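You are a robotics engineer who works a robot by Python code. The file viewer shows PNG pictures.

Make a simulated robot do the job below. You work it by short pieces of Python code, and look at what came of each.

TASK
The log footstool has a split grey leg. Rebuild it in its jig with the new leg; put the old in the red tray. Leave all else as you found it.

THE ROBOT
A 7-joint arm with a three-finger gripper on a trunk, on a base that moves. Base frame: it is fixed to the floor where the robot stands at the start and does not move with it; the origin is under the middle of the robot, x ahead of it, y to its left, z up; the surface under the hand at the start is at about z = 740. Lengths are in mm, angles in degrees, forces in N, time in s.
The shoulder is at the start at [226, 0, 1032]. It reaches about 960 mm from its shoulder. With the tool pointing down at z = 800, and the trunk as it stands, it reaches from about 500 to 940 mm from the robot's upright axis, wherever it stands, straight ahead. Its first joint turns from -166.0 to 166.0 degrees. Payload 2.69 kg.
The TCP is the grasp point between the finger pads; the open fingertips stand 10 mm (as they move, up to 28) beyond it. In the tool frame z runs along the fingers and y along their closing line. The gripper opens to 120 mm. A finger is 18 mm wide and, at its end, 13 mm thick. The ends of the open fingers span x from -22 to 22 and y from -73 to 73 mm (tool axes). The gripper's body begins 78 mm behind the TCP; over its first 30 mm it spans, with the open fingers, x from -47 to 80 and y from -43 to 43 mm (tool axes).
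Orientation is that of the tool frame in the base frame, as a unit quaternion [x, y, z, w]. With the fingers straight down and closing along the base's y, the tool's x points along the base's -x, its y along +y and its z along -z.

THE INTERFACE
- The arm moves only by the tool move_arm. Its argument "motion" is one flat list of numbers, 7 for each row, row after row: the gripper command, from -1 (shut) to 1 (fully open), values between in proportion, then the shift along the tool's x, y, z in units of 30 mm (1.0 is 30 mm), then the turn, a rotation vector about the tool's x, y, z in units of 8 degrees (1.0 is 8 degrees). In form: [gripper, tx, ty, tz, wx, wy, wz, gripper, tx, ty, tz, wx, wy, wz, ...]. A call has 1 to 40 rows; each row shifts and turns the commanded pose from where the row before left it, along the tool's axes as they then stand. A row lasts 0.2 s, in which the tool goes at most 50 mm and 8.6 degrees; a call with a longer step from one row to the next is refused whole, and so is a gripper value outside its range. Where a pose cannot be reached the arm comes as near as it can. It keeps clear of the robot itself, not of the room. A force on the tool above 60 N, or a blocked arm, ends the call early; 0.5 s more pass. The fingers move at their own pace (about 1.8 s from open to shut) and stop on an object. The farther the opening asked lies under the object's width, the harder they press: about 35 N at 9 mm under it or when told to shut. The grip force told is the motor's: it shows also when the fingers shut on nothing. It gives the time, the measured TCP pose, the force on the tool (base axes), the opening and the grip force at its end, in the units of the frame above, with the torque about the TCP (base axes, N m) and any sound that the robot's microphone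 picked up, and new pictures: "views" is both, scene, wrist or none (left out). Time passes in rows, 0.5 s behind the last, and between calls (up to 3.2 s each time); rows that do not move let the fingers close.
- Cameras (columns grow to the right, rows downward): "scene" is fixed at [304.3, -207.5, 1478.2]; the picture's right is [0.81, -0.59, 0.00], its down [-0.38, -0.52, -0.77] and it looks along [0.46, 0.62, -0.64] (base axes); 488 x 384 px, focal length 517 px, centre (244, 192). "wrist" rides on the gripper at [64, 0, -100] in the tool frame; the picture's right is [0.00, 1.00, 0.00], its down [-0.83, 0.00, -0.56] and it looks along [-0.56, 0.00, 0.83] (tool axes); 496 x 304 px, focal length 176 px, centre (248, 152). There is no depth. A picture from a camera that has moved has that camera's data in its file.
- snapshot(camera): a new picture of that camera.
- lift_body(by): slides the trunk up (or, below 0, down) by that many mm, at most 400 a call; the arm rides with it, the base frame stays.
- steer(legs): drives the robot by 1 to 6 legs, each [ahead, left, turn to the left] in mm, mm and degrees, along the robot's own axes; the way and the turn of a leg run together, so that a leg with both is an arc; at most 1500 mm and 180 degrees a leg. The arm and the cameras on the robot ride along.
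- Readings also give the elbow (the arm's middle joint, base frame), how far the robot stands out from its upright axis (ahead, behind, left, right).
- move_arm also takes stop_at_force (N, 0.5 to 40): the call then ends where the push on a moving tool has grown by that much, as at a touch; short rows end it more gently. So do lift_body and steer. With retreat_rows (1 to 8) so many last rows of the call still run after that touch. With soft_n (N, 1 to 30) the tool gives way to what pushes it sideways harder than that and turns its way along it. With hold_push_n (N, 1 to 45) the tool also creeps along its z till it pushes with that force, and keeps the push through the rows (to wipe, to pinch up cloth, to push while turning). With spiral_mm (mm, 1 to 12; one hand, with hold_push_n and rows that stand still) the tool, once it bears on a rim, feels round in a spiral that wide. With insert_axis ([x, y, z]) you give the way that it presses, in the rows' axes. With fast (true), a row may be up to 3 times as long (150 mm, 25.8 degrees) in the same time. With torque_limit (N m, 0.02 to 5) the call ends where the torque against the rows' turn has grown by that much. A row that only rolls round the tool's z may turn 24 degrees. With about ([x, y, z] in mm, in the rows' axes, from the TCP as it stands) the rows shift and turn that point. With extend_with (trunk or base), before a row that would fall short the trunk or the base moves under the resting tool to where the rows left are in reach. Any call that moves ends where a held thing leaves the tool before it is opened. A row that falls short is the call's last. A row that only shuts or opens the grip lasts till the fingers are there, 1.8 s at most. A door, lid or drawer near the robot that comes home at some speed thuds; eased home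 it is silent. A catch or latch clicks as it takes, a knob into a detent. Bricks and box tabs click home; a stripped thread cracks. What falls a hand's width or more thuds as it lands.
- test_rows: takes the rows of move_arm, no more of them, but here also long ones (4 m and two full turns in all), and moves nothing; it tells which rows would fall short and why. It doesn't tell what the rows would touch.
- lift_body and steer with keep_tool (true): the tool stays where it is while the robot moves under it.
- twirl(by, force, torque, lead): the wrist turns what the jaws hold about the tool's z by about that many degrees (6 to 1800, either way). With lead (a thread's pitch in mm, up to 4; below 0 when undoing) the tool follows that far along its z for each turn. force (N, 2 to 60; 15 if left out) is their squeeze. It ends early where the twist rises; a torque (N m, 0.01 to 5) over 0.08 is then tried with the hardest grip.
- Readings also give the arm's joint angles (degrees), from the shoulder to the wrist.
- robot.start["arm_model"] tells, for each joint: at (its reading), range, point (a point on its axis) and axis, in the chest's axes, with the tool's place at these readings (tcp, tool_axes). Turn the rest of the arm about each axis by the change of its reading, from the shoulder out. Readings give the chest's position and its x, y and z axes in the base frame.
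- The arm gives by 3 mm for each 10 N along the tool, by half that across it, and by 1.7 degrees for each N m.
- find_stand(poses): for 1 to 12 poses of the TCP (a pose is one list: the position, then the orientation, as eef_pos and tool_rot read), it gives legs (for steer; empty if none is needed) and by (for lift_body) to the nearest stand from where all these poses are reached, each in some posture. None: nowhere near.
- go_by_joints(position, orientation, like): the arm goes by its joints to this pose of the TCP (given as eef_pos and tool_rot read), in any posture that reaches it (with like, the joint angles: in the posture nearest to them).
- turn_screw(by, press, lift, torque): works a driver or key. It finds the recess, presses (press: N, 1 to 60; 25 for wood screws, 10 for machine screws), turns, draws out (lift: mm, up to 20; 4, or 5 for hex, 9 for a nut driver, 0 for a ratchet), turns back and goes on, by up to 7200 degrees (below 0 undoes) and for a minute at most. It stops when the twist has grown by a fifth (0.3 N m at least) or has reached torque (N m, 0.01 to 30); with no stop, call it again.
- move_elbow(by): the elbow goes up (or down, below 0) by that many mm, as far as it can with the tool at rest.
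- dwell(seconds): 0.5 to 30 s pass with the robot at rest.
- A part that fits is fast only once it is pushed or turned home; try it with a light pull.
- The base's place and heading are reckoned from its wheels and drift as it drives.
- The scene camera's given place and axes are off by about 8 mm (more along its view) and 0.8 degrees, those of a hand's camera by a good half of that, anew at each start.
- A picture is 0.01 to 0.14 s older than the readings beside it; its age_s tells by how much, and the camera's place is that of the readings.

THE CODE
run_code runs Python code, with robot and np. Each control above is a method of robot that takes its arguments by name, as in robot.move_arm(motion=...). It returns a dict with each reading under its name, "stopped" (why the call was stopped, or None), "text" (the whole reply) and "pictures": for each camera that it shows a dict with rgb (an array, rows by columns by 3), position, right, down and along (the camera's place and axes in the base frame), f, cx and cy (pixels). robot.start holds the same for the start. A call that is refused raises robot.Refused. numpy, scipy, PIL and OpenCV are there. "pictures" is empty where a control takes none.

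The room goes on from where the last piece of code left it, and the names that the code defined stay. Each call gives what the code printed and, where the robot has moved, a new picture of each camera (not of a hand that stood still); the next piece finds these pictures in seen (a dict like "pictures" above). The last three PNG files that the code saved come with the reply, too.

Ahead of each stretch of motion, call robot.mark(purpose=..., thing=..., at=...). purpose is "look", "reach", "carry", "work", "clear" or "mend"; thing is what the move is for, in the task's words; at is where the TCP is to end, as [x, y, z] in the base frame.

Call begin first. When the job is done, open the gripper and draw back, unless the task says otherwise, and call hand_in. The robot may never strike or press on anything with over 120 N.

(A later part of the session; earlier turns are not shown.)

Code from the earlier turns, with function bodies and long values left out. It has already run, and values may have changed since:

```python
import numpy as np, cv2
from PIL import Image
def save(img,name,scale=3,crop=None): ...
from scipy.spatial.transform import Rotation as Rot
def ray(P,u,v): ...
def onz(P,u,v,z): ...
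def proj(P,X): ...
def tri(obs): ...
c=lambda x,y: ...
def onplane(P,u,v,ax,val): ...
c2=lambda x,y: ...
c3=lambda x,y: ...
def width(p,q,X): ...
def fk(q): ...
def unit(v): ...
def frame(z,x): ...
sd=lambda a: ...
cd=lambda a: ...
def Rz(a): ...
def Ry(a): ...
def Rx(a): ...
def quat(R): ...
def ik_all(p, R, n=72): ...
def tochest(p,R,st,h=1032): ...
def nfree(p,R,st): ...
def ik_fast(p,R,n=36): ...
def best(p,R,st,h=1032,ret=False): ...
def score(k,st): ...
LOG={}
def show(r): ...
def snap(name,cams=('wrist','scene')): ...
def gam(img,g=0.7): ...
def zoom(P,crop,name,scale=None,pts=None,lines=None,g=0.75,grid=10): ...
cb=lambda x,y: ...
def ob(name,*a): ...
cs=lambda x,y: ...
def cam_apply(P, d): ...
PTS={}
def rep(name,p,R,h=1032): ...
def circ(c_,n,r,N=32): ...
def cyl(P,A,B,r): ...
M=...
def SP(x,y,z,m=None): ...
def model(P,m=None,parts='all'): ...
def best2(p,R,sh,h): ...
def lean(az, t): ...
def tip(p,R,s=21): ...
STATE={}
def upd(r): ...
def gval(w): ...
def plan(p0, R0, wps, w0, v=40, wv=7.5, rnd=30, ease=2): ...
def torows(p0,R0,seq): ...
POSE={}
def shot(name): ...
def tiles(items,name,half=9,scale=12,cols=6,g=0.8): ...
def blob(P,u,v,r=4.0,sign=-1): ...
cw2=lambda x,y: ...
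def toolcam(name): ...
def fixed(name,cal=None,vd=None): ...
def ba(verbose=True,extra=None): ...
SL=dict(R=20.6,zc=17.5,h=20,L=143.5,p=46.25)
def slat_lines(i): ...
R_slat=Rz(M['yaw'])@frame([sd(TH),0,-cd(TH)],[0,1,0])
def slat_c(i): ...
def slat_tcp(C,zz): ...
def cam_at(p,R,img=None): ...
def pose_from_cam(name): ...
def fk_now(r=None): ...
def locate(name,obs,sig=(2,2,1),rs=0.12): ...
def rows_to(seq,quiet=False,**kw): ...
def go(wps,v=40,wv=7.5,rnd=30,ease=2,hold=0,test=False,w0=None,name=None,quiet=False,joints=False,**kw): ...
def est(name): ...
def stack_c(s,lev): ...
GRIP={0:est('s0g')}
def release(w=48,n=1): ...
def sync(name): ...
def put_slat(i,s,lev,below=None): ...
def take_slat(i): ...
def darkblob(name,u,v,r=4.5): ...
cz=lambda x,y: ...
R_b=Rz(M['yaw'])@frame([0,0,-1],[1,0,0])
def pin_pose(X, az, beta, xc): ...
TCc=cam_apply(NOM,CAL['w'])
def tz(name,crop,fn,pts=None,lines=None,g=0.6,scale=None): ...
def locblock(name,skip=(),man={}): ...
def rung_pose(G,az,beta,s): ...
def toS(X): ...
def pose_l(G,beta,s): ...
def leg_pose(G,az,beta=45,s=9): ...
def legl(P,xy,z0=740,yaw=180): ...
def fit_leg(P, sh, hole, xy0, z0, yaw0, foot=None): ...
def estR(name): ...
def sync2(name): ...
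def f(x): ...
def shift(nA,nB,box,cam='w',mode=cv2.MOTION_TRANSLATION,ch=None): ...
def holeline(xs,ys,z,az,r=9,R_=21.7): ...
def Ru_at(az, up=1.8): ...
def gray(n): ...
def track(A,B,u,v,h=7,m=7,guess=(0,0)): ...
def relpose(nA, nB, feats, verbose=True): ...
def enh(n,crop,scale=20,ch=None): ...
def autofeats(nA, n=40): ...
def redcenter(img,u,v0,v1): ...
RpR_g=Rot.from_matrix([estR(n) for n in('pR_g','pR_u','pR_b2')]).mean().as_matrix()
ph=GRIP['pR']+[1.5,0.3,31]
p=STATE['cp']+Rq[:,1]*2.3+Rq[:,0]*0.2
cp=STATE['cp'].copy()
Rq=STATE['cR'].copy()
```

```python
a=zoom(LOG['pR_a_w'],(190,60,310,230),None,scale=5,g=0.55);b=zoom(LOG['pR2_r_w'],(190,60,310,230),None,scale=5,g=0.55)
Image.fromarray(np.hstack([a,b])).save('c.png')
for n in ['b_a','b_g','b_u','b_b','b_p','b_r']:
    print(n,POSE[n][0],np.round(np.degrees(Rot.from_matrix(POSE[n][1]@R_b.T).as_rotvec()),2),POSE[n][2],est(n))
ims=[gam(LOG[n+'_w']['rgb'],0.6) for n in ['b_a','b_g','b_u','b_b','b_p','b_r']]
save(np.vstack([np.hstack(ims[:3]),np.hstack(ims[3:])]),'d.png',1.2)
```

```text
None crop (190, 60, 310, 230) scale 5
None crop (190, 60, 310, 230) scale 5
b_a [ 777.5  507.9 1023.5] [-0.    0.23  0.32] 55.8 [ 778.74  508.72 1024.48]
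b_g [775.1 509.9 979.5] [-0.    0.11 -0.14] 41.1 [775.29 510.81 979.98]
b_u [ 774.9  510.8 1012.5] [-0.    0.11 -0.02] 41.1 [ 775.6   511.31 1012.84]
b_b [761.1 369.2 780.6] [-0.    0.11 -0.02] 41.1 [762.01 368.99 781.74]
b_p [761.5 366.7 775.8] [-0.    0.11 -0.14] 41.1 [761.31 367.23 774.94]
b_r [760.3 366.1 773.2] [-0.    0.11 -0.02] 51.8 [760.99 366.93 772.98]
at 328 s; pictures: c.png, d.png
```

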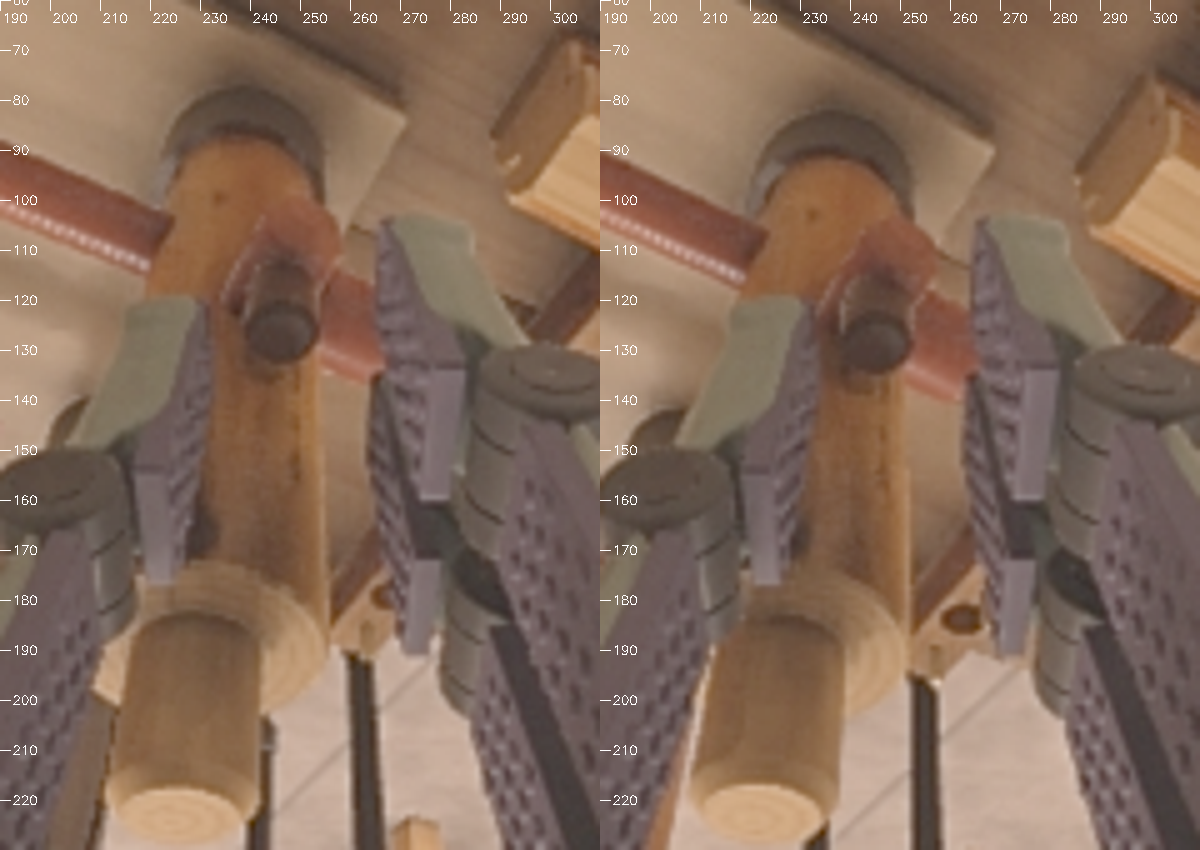

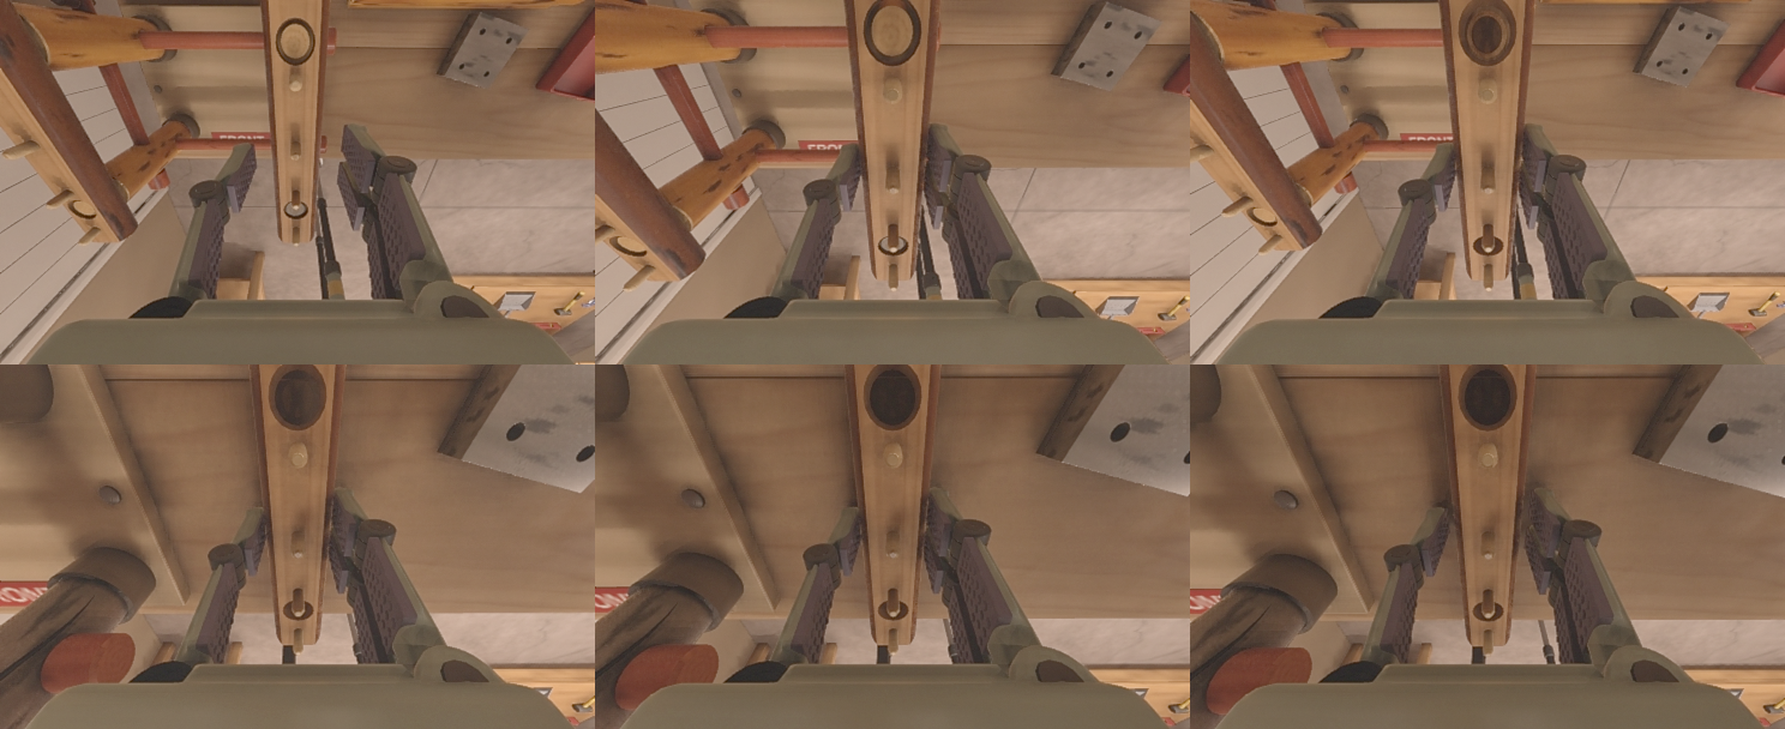

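```python
pb=np.array([761.0,366.9,773.0])
robot.mark(purpose='reach',thing='right bearer',at=pb.tolist())
r=go([(np.array([899,475,962.]),None,30),(np.array([835,395,925.]),R_b,54),(pb+[0,0,90],R_b,54),(pb+[0,0,30],R_b,54)],v=36,name='b2_a',joints=True)
print(est('b2_a'),np.degrees(Rot.from_matrix(estR('b2_a')@R_b.T).as_rotvec()))
```

```text
pos [759.2 365.3 801.3] err [-1.8 -1.6 -1.7] rot [-0.23 -0.23 -0.25] F [0.1, -0.3, -0.4] T [0.01, 0.02, -0.02] open 53.8 0.1
   q [42.9, 102.3, -96.7, 121.3, -83.1, 78.1, 76.5] elbow [648.4, 30.9, 1107.0] chest z 1033.0
[759.21 366.41 800.94] [-0.2  -0.26 -0.14]
at 331 s; pictures: scene, wrist
```

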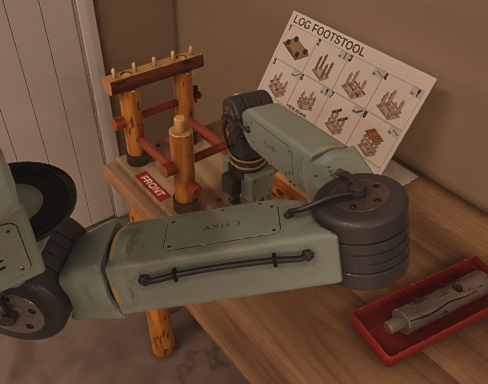

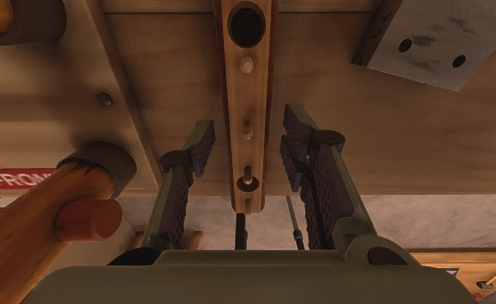

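```python
print(M,SL)
def ell(name,u,v,r,thr=None):
    g_=LOG[name+'_w']['rgb'].astype(float).mean(2)
    up=cv2.resize(g_,None,fx=6,fy=6,interpolation=cv2.INTER_CUBIC)
    pts=[]
    for a in np.linspace(0,2*np.pi,48,endpoint=False):
        rr=np.arange(r*0.55,r*1.45,0.1);xs=(u+rr*np.cos(a)*1.0)*6;ys=(v+rr*np.sin(a)*1.15)*6
        ok=(ys>1)&(ys<up.shape[0]-2)
        if not ok.all(): continue
        pr=up[ys.astype(int),xs.astype(int)];d=np.convolve(np.gradient(pr),np.ones(7)/7,'same');k=np.argmax(d[4:-4])+4
        pts.append((xs[k]/6,ys[k]/6))
    e=cv2.fitEllipse(np.array(pts,np.float32));return e
for n,(u,v,r) in {'b_p':(248.5,28,20),'b_r':(248,29,20),'b2_a':(246,24,18)}.items():
    print(n,ell(n,u,v,r))
a=tz('b_u',(210,0,290,250),None,scale=4);b=tz('b_r',(210,0,290,250),None,scale=4);c=tz('b2_a',(210,0,290,250),None,scale=4);d=tz('b_g',(210,0,290,250),None,scale=4)
Image.fromarray(np.hstack([d,a,b,c])).save('c.png')
```

```text
{'cx': 775.1, 'cy': 612.3, 'yaw': 1.17, 'a': 66.3, 'b': 100.9, 'r': 21.3, 'zj': 756, 'zl': 823.8, 'zu': 864.3, 'zt': 944.5, 'rh': 14, 'lh': 22.7, 'pin': 31, 'pr': 7, 'ph': 18.5, 'tip': 45, 'zs': 993} {'R': 20.3, 'zc': 17.5, 'h': 20, 'L': 141.5, 'p': 46.25}
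b_p ((248.02142333984375, 25.356399536132812), (48.52245330810547, 59.67537307739258), 0.30208495259284973)
b_r ((248.1201171875, 25.421566009521484), (48.985748291015625, 60.218284606933594), 0.06701812893152237)
b2_a ((246.63589477539062, 25.170082092285156), (38.756893157958984, 46.46519470214844), 2.454855442047119)
None crop (210, 0, 290, 250) scale 4
None crop (210, 0, 290, 250) scale 4
None crop (210, 0, 290, 250) scale 4
None crop (210, 0, 290, 250) scale 4
at 331 s; pictures: c.png
```

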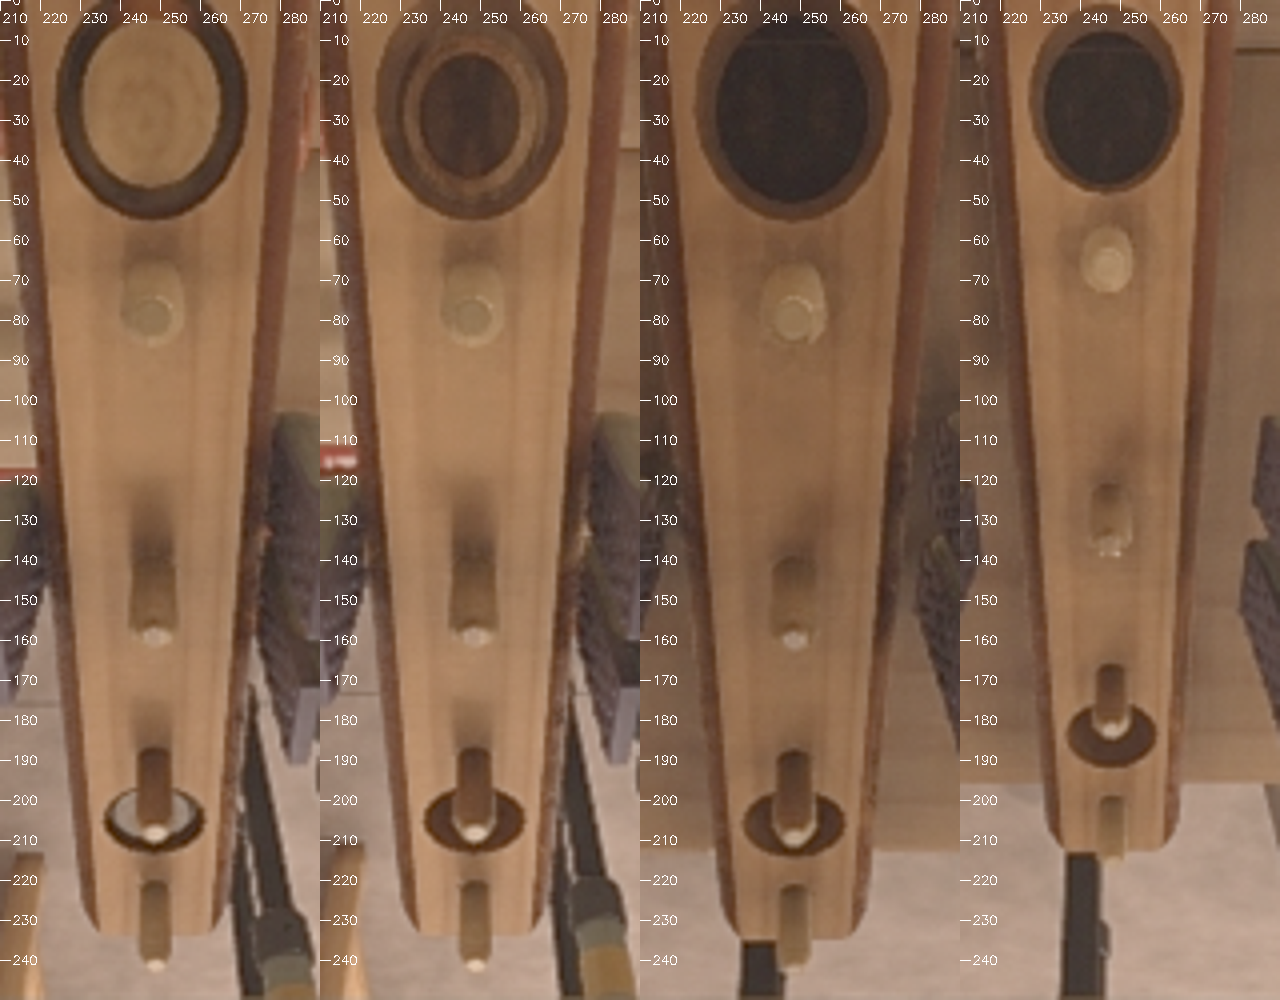

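```python
from scipy.optimize import brentq
def holes_tool(uv1,uv2,L=132.6):
    f=lambda z:np.linalg.norm(onz(TCc,*uv1,z)-onz(TCc,*uv2,z))-L
    z=brentq(f,-50,100);return onz(TCc,*uv1,z),onz(TCc,*uv2,z)
print(holes_tool((248.0,25.2),(248.4,204.8)))
print(holes_tool((248.1,25.4),(248.5,205.8)))
print(holes_tool((246.6,25.2),(247.9,183.8)))
```

```text
(array([68.36,  0.  ,  5.5 ]), array([-64.24,  -0.23,   5.5 ]))
(array([68.24,  0.05,  4.47]), array([-64.36,  -0.14,   4.47]))
(array([69.29, -0.9 , 31.58]), array([-63.31,  -0.75,  31.58]))
at 331 s; pictures: none, as the robot has not moved
```

```python
sync('b2_a')
tg=STATE['cp']+R_b@np.array([1.0,-0.85,26.1])
robot.mark(purpose='reach',thing='right bearer',at=tg.tolist())
r=go([(tg,R_b,52)],v=14,stop_at_force=8)
r=rows_to([(tg,R_b,28)]*2);shot('b2_g')
print(ell('b2_g',248,27,20),est('b2_g'))
d=tz('b_u',(210,0,290,250),None,scale=4);c=tz('b2_g',(210,0,290,250),None,scale=4)
Image.fromarray(np.hstack([d,c])).save('c.png')
```

```text
pos [759.6 366.7 775.8] err [-0.59 -0.58  0.96] rot [-0.23 -0.23 -0.25] F [-0.5, 0.0, 0.5] T [-0.03, 0.01, -0.03] open 52.9 0.1
pos [759.5 366.8 775.9] err [-0.69 -0.48  1.06] rot [-0.11 -0.23 -0.25] F [0.1, 0.4, -0.9] T [-0.02, -0.05, -0.03] open 41.1 34.6
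  > mean force: [-0.36, -0.18, -0.07]
((248.14198303222656, 23.936691284179688), (47.64700698852539, 58.640708923339844), 179.7868194580078) [760.36 367.59 776.32]
None crop (210, 0, 290, 250) scale 4
None crop (210, 0, 290, 250) scale 4
at 333 s; pictures: scene, wrist, c.png
```

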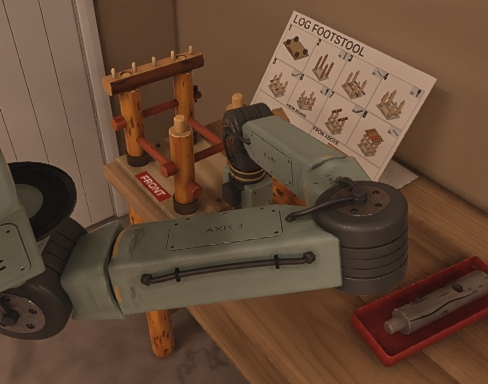

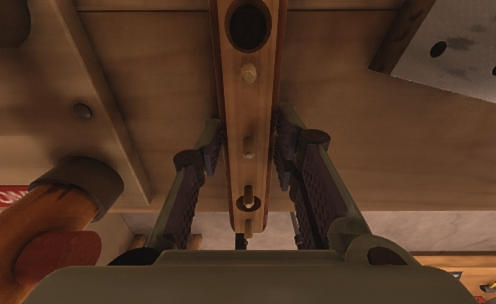

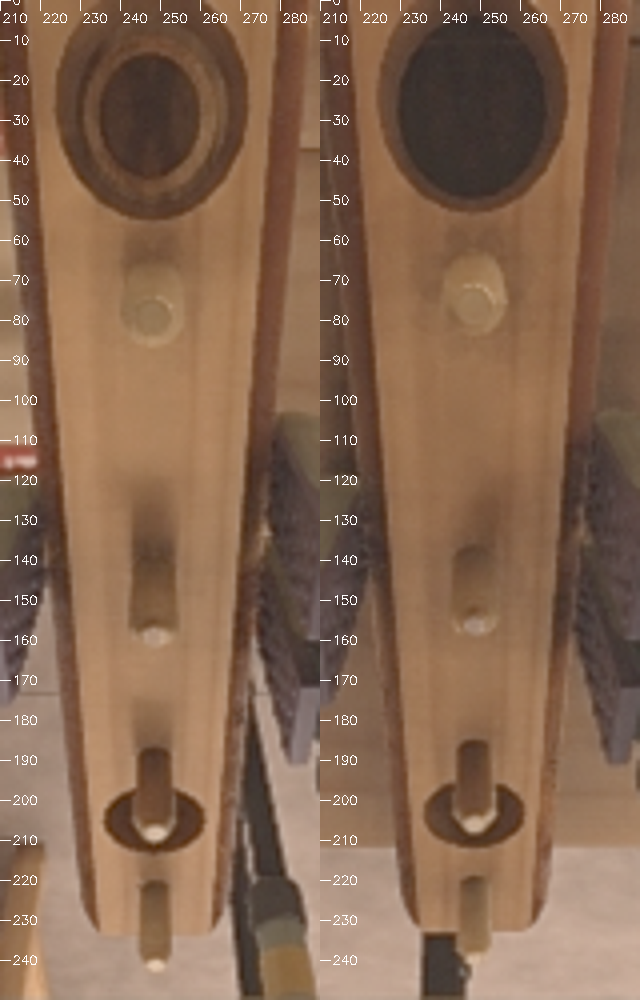

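```python
hr,hf=holes_tool((248.14,23.9),(248.45,203.4));print(hr,hf)
off=np.array([-(hr[0]-68.36),0,hr[2]-5.5])
seat=GRIP['b']+off
robot.mark(purpose='carry',thing='right bearer',at=seat.tolist())
cp=STATE['cp'].copy()
r=go([(cp+[0,0,40],R_b,28),(np.array([764,385,1008.]),R_b,28),(np.array([773,485,1030.]),R_b,28),(seat+[0,0,39],R_b,28)],v=34,name='b2_k',joints=True)
print(est('b2_k'),np.degrees(Rot.from_matrix(estR('b2_k')@R_b.T).as_rotvec()), np.degrees(Rot.from_matrix(estR('b_u')@R_b.T).as_rotvec()),seat)
a=tz('b_u',(0,0,496,304),None,scale=2);b=tz('b2_k',(0,0,496,304),None,scale=2)
Image.fromarray(np.vstack([a,b])).save('c.png')
```

```text
[68.92  0.07  6.62] [-63.68  -0.18   6.62]
pos [ 774.1  511.3 1020.4] err [-0.63  0.49  0.3 ] rot [-0.23 -0.23 -0.25] F [-0.3, -0.6, -1.7] T [-0.01, 0.0, 0.01] open 41.1 34.7
   q [19.1, 113.1, -77.2, 94.5, -66.0, 100.1, 79.6] elbow [683.8, 171.4, 1181.5] chest z 1031.2
[ 774.82  511.26 1020.8 ] [-0.23 -0.29 -0.14] [-0.05  0.09  0.09] [774.73 510.81 981.1 ]
None crop (0, 0, 496, 304) scale 2
None crop (0, 0, 496, 304) scale 2
at 336 s; pictures: scene, wrist, c.png
```

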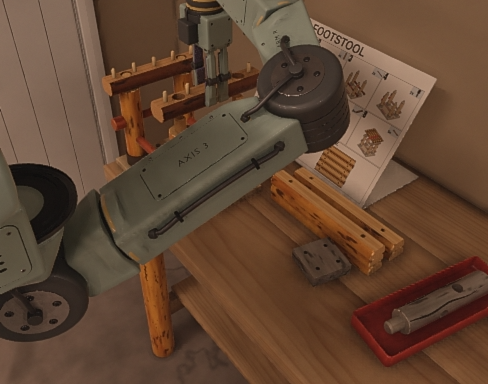

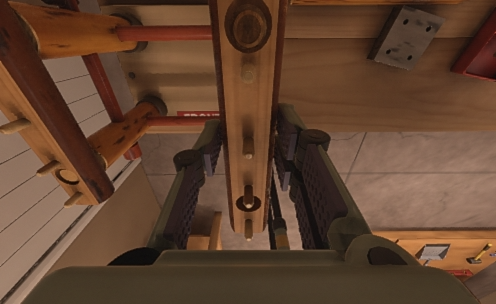

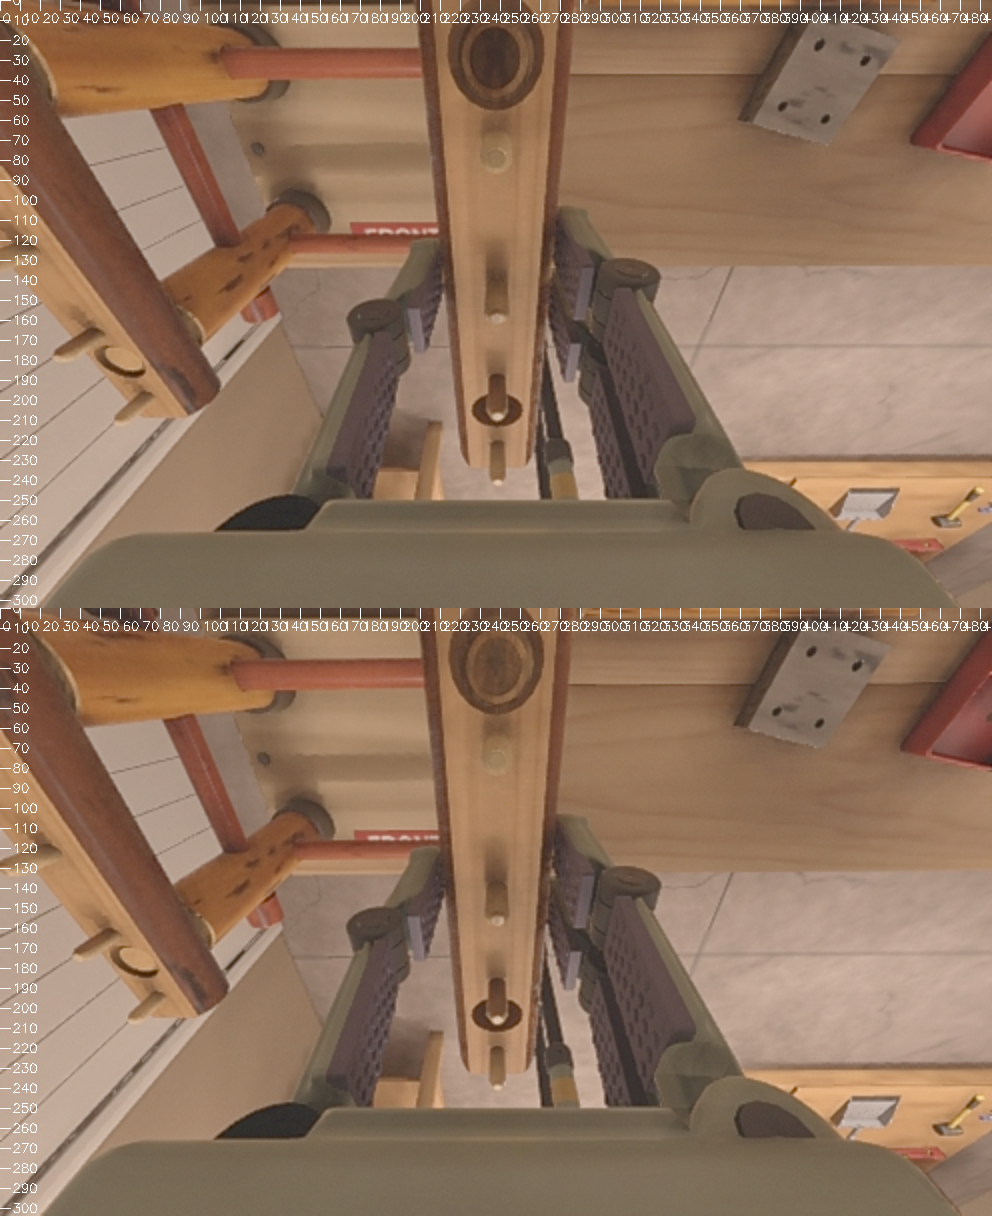

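```python
a=tz('b_u',(215,0,285,60),None,scale=9);b=tz('b2_k',(215,0,285,60),None,scale=9)
Image.fromarray(np.hstack([a,b])).save('c.png')
a=zoom(LOG['b_u_s'],(130,60,270,170),None,scale=5);b=zoom(LOG['b2_k_s'],(130,60,270,170),None,scale=5)
Image.fromarray(np.hstack([a,b])).save('d.png')
feats=[(410,22,765),(432,30,765),(390,52,765),(412,59,765),(129,74,756),(165,112,756),(457,68,760),(178,112,756),(110,28,823.8),(145,121,823.8)]
p,R=relpose('b_u','b2_k',feats);print(p,np.degrees(Rot.from_matrix(R@estR('b_u').T).as_rotvec()),est('b_u'))
```

```text
None crop (215, 0, 285, 60) scale 9
None crop (215, 0, 285, 60) scale 9
None crop (130, 60, 270, 170) scale 5
None crop (130, 60, 270, 170) scale 5
10 corr [ 0.71  1.07  0.31  0.07  0.18 -0.28] sig [1.24 1.39 0.42 0.2  0.29 0.05] res [-0.0, -0.0, -0.0, 0.1, -0.3, 0.1, -0.3, 0.2, -0.1, -0.3, 0.4, 0.4, 1.0, -1.5, 0.2, 0.2, -0.7, -0.2, 0.6, -0.1]
[ 775.53  512.33 1021.11] [-0.11 -0.21 -0.5 ] [ 775.6   511.31 1012.84]
at 336 s; pictures: c.png, d.png
```

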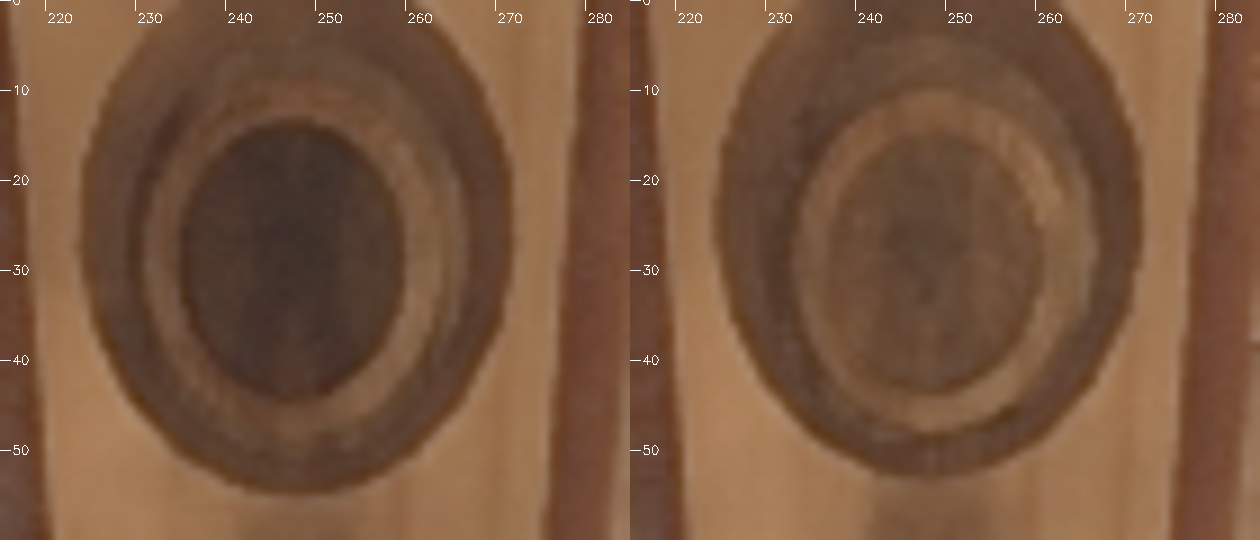

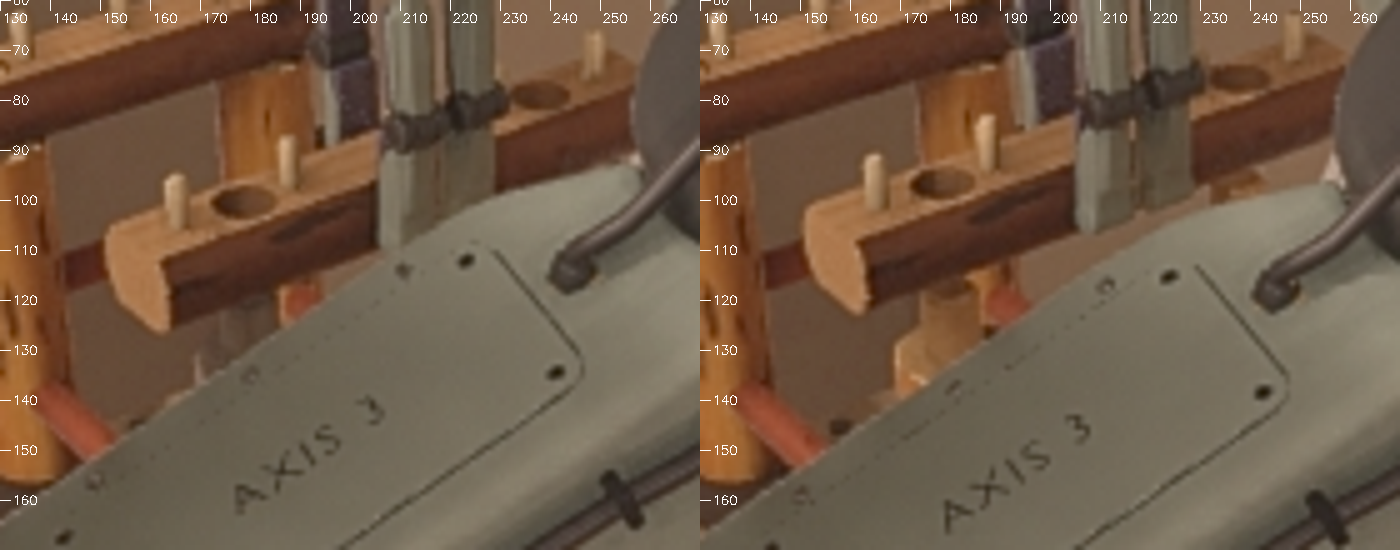

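```python
sync('b2_k')
Rb2=Rz(0.4)@R_b
c0=STATE['cp'].copy();c1=c0+[-0.5,-1.0,-5];c2=np.array([c1[0],c1[1],seat[2]-2.0])
robot.mark(purpose='work',thing='right bearer',at=c2.tolist())
r=rows_to([(c1,Rb2,28)]+[(c1+(c2-c1)*t,Rb2,28) for t in np.linspace(0,1,13)[1:]],stop_at_force=9)
shot('b2_p');print(est('b2_p'),seat)
a=tz('b_g',(210,0,290,250),None,scale=4);b=tz('b2_p',(210,0,290,250),None,scale=4)
Image.fromarray(np.hstack([a,b])).save('c.png')
```

```text
pos [774.3 509.  980.5] err [-0.02 -1.26  1.4 ] rot [ 0.12 -0.23 -0.31] F [1.1, 0.2, 4.6] T [0.05, 0.09, -0.06] open 41.1 35.1
[775.26 509.64 980.99] [774.73 510.81 981.1 ]
None crop (210, 0, 290, 250) scale 4
None crop (210, 0, 290, 250) scale 4
at 340 s; pictures: scene, wrist, c.png
```

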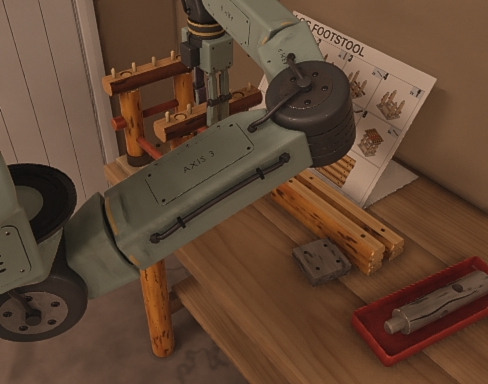

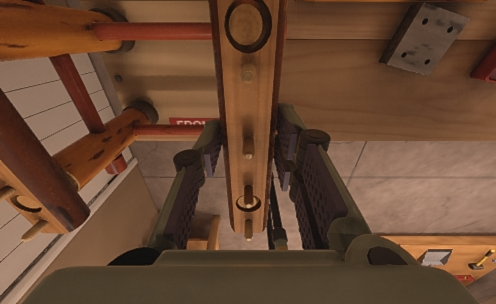

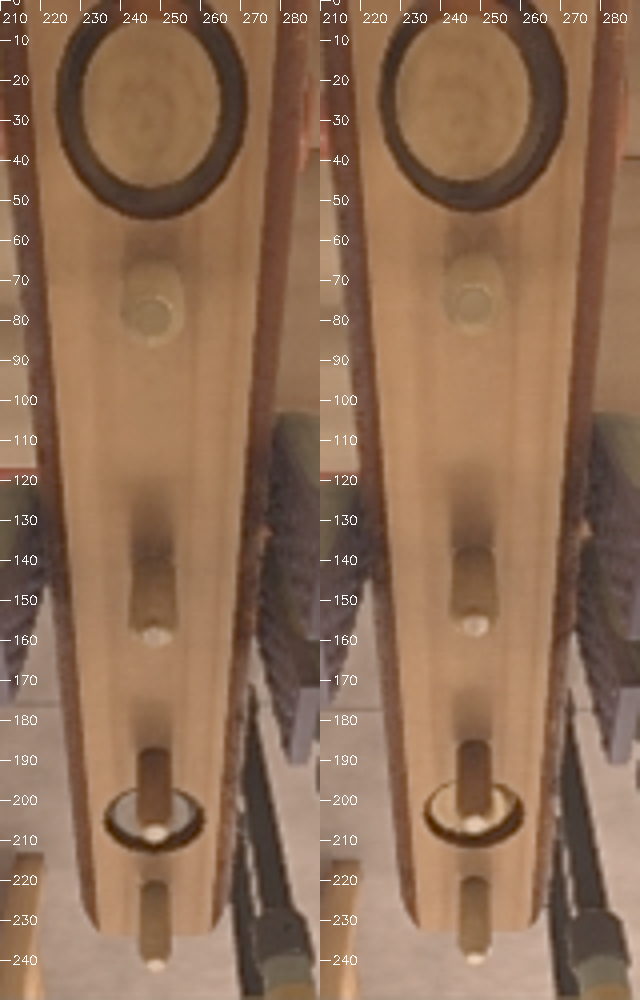

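```python
cp=STATE['cp'].copy();Rb3=Rz(0.4)@Rb2
r=rows_to([(cp+[0.1,0.7,0.6],Rb3,28),(cp+[0.1,0.7,-1.2],Rb3,28),(cp+[0.1,0.7,-1.2],Rb3,28)],stop_at_force=14)
shot('b2_p2');print(est('b2_p2'))
a=tz('b_g',(210,0,290,250),None,scale=4);b=tz('b2_p2',(210,0,290,250),None,scale=4)
Image.fromarray(np.hstack([a,b])).save('c.png')
print(shift('b_g','b2_p2',(150,108,192,135),cam='s'))
```

```text
pos [774.7 509.8 980.8] err [ 0.28 -1.16  2.9 ] rot [ 0.01 -0.46 -0.37] F [-1.8, 0.2, 7.6] T [-0.05, 0.0, -0.14] open 41.1 35.1
[774.91 510.24 981.26]
None crop (210, 0, 290, 250) scale 4
None crop (210, 0, 290, 250) scale 4
[0.71 0.12 0.98]
at 340 s; pictures: scene, wrist, c.png
```

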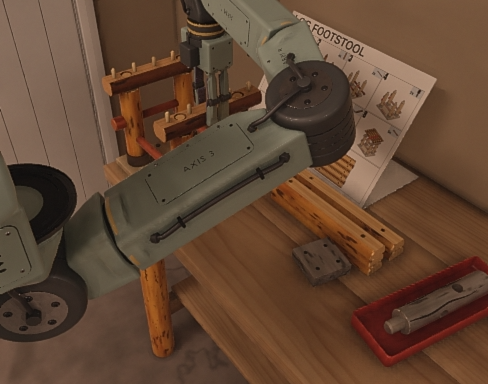

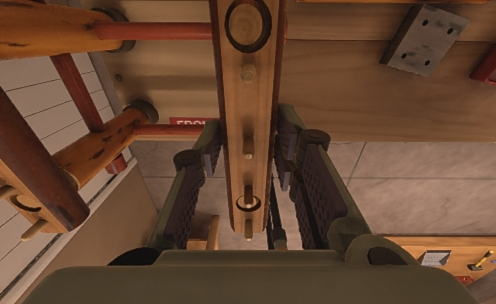

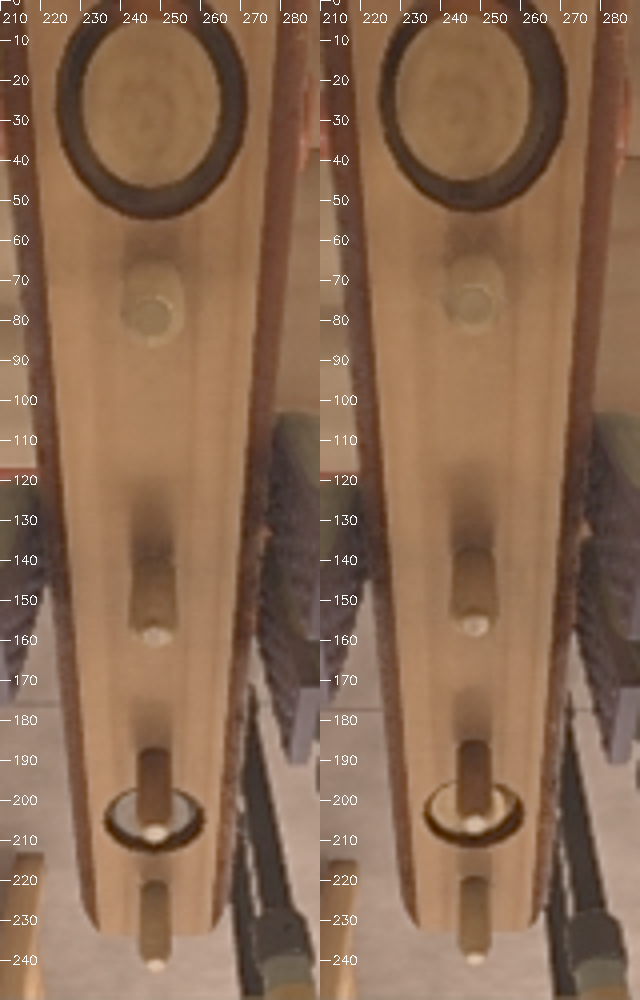

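```python
print(R_slat)
for i in range(5):
    for s in 'agubpr':
        n=f's{i}{s}'
        if n in POSE: print(n,POSE[n][0],est(n),np.round(np.degrees(Rot.from_matrix(estR(n)@R_slat.T).as_rotvec()),2),POSE[n][2])
print({k:np.round(v,1).tolist() for k,v in PTS.items()})
ims=[gam(LOG['s4'+n+'_w']['rgb'],0.6) for n in 'agubpr']
save(np.vstack([np.hstack(ims[:3]),np.hstack(ims[3:])]),'d.png',1.2)
```

```text
[[-0.02  0.97  0.24]
 [ 1.    0.02  0.  ]
 [ 0.    0.24 -0.97]]
s0a [ 669.   610.3 1022.8] [ 669.68  610.11 1022.79] [-0.16 -0.23  0.19] 45.4
s0g [ 675.8  610.1 1008.2] [ 676.02  611.06 1009.21] [ 0.13 -0.01  0.23] 38.7
s0u [ 675.9  610.3 1032.7] [ 676.64  611.12 1033.17] [0.1  0.24 0.31] 38.7
s0p [960.2 305.9 775. ] [960.19 306.56 775.48] [-0.2   0.16  0.36] 38.7
s0r [960.8 304.9 775.3] [961.18 305.77 775.45] [0.49 0.23 0.29] 48.0
s1a [ 717.5  610.3 1023.5] [ 717.8   611.11 1023.02] [0.11 0.2  0.21] 44.8
s1g [ 721.5  610.3 1010.4] [ 721.21  611.41 1009.72] [0.22 0.1  0.17] 39.2
s1u [ 721.   611.1 1033.8] [ 721.31  611.58 1034.3 ] [0.2  0.16 0.26] 39.2
s1b [960.7 306.5 802.9] [960.85 306.99 803.51] [0.24 0.16 0.26] 39.2
s1p [959.5 306.8 793.4] [959.89 307.46 794.36] [0.22 0.11 0.26] 39.2
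s1r [959.4 306.9 793.3] [959.79 307.51 794.26] [0.18 0.15 0.26] 47.4
s2a [ 762.   610.1 1023.4] [ 762.01  610.7  1023.47] [-0.19  0.19  0.25] 45.5
s2g [ 768.4  612.4 1010.1] [ 768.65  613.1  1010.33] [ 0.07 -0.16  0.31] 38.6
s2u [ 769.6  612.3 1031.3] [ 769.74  613.76 1031.68] [0.22 0.26 0.31] 38.6
s2b [896.3 302.6 782.2] [896.77 303.35 782.66] [0.22 0.19 0.27] 38.6
s2p [899.8 304.4 774.1] [899.39 305.34 774.56] [0.19 0.17 0.34] 38.6
s2r [899.7 304.4 774.1] [899.31 305.34 774.56] [0.19 0.16 0.35] 46.0
s3a [ 809.9  613.1 1022.9] [ 810.95  614.29 1022.89] [0.07 0.09 0.26] 46.0
s3g [ 813.2  611.1 1010.1] [ 813.52  611.83 1010.37] [0.12 0.12 0.29] 38.4
s3u [ 814.2  610.6 1036.2] [ 815.    612.1  1037.08] [0.14 0.21 0.32] 38.4
s3b [896.9 304.4 802.7] [897.53 305.51 802.69] [0.22 0.22 0.28] 38.7
s3p [900.  306.3 798.1] [899.98 306.78 797.81] [-0.34  0.05  0.36] 38.3
s3r [900.  305.8 795.6] [900.49 306.24 795.86] [0.25 0.27 0.3 ] 45.7
s4a [ 859.1  615.1 1022.7] [ 858.92  615.84 1022.68] [0.16 0.33 0.32] 45.7
s4g [ 858.4  609.8 1008. ] [ 858.99  610.63 1007.04] [0.2  0.19 0.28] 40.0
s4u [ 858.1  610.7 1034.4] [ 858.49  611.61 1035.2 ] [0.24 0.28 0.33] 40.0
s4b [898.1 306.4 823.3] [898.23 306.28 823.16] [0.23 0.28 0.32] 40.0
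s4p [899.3 303.1 812.3] [899.56 304.21 812.27] [0.14 0.18 0.28] 40.0
s4r [899.2 303.2 812.3] [899.51 304.26 812.27] [0.14 0.18 0.28] 47.2
{'ha': [807.4, 217.6, 762.9], 'hb': [817.2, 260.8, 762.2], 'hc': [850.8, 208.1, 763.5], 'hd': [860.0, 251.5, 762.9], 'jigBR': [879.6, 472.6, 755.9], 'screw': [776.1, 483.5, 756.3], 'headBR': [842.8, 465.6, 824.8], 'pintip': [874.5, 512.0, 851.4], 'nlhole': [1128.4, 36.0, 811.8], 'sheetFR': [1014.9, 295.7, 740.7], 'sheetBR': [1206.7, 298.2, 741.9], 'R1': [684.4, 509.4, 993.0], 'R2': [730.6, 510.4, 993.0], 'R3': [776.9, 511.2, 993.0], 'R5': [869.4, 513.8, 993.0], 'L1': [680.9, 711.2, 993.0], 'L2': [727.0, 712.2, 993.2], 'L3': [773.2, 713.1, 993.1], 'L4': [819.4, 714.0, 993.1], 'L5': [865.9, 715.0, 993.0], 'sheetTR': [1165.1, 297.1, 1002.8], 'tableFR': [654.0, -151.7, 738.1]}
at 340 s; pictures: d.png
```

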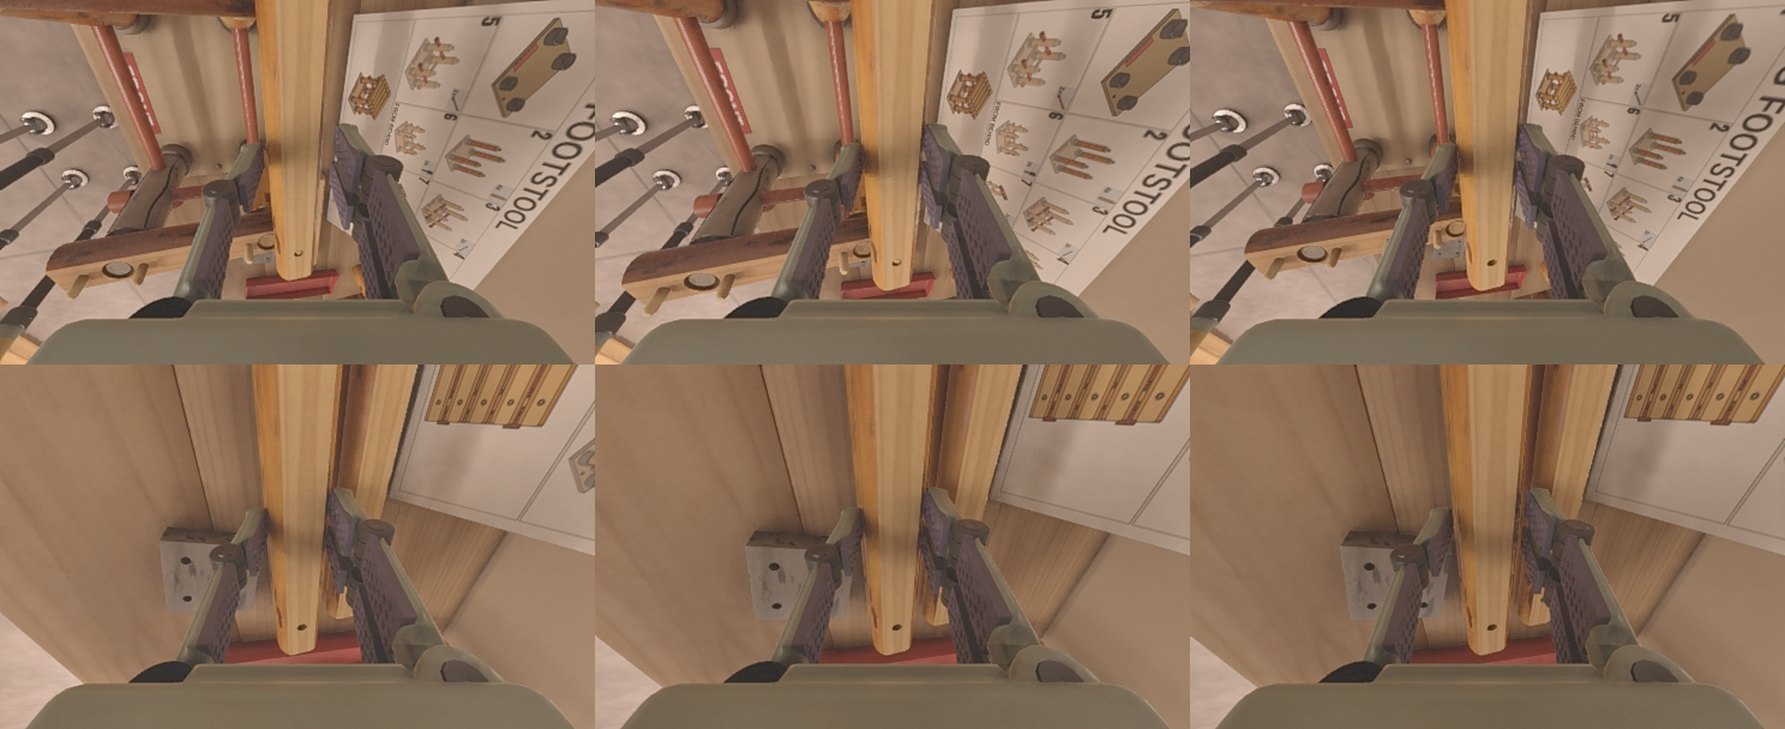

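```python
cp=STATE['cp'].copy()+[0,-0.5,2.5]
robot.mark(purpose='clear',thing='right bearer',at=(cp+[0,0,50]).tolist())
rows_to([(cp,Rb3,54)]*2,quiet=True)
go([(cp+[0,0,48],None,54)],v=24,ease=1,name='b2_r')
P4=est('s4r')
robot.mark(purpose='reach',thing='seat slat',at=P4.tolist())
r=go([(cp+[15,-40,62],None,52),(np.array([850,360,1000.]),R_slat,48),(P4-R_slat[:,2]*90,R_slat,48),(P4-R_slat[:,2]*17,R_slat,48)],v=36,name='t4a',joints=True,hold=1)
print(est('t4a')-(P4-R_slat[:,2]*17),np.degrees(Rot.from_matrix(estR('t4a')@R_slat.T).as_rotvec()))
```

```text
pos [ 775.9  510.7 1026.1] err [ 1.48  0.24 -2.3 ] rot [ 0.01 -0.46 -0.37] F [1.0, 0.2, -0.5] T [0.0, 0.0, 0.01] open 54.3 0.0
pos [895.6 303.  829.7] err [ 0.2  -1.18  0.93] rot [ 0.21 -0.14 -0.25] F [0.1, 0.1, -0.3] T [0.0, 0.0, -0.01] open 48.7 0.0
   q [47.5, 90.2, -86.9, 108.2, -101.1, 85.6, -29.7] elbow [631.5, 3.4, 1040.7] chest z 1034.8
[ 0.94 -0.49  1.43] [ 0.18 -0.17 -0.09]
at 347 s; pictures: scene, wrist
```

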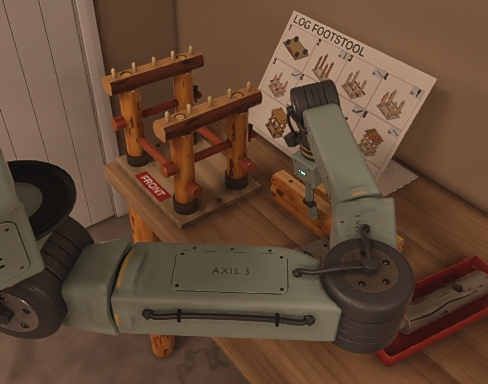

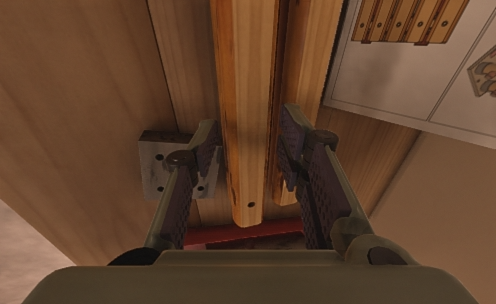

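```python
a=zoom(LOG['s4r_s'],(95,35,275,225),None,scale=4);b=zoom(LOG['t4a_s'],(95,35,275,225),None,scale=4)
Image.fromarray(np.hstack([a,b])).save('c.png')
for nm,box in {'Rfront':(152,104,200,140),'Rback':(222,78,262,112),'Lfront':(102,60,150,95),'Lback':(165,42,204,70),'jig':(135,170,172,205)}.items():
    print(nm,shift('s4r','t4a',box,cam='s'))
a=tz('s4r',(200,0,300,250),None,scale=4);b=tz('t4a',(200,0,300,250),None,scale=4);c=tz('s4u',(200,0,300,250),None,scale=4)
Image.fromarray(np.hstack([c,a,b])).save('d.png')
print(darkblob('s4r',251,219),darkblob('t4a',251,204))
```

```text
None crop (95, 35, 275, 225) scale 4
None crop (95, 35, 275, 225) scale 4
Rfront [ 0.41 -0.14  0.99]
Rback [0.44 0.05 0.99]
Lfront [-0.15 -0.1   1.  ]
Lback [-0.04  0.    1.  ]
jig [0.03 0.   1.  ]
None crop (200, 0, 300, 250) scale 4
None crop (200, 0, 300, 250) scale 4
None crop (200, 0, 300, 250) scale 4
(np.float64(251.64778969395766), np.float64(219.32854468108542)) (np.float64(251.32789809193721), np.float64(204.6985123333068))
at 347 s; pictures: c.png, d.png
```

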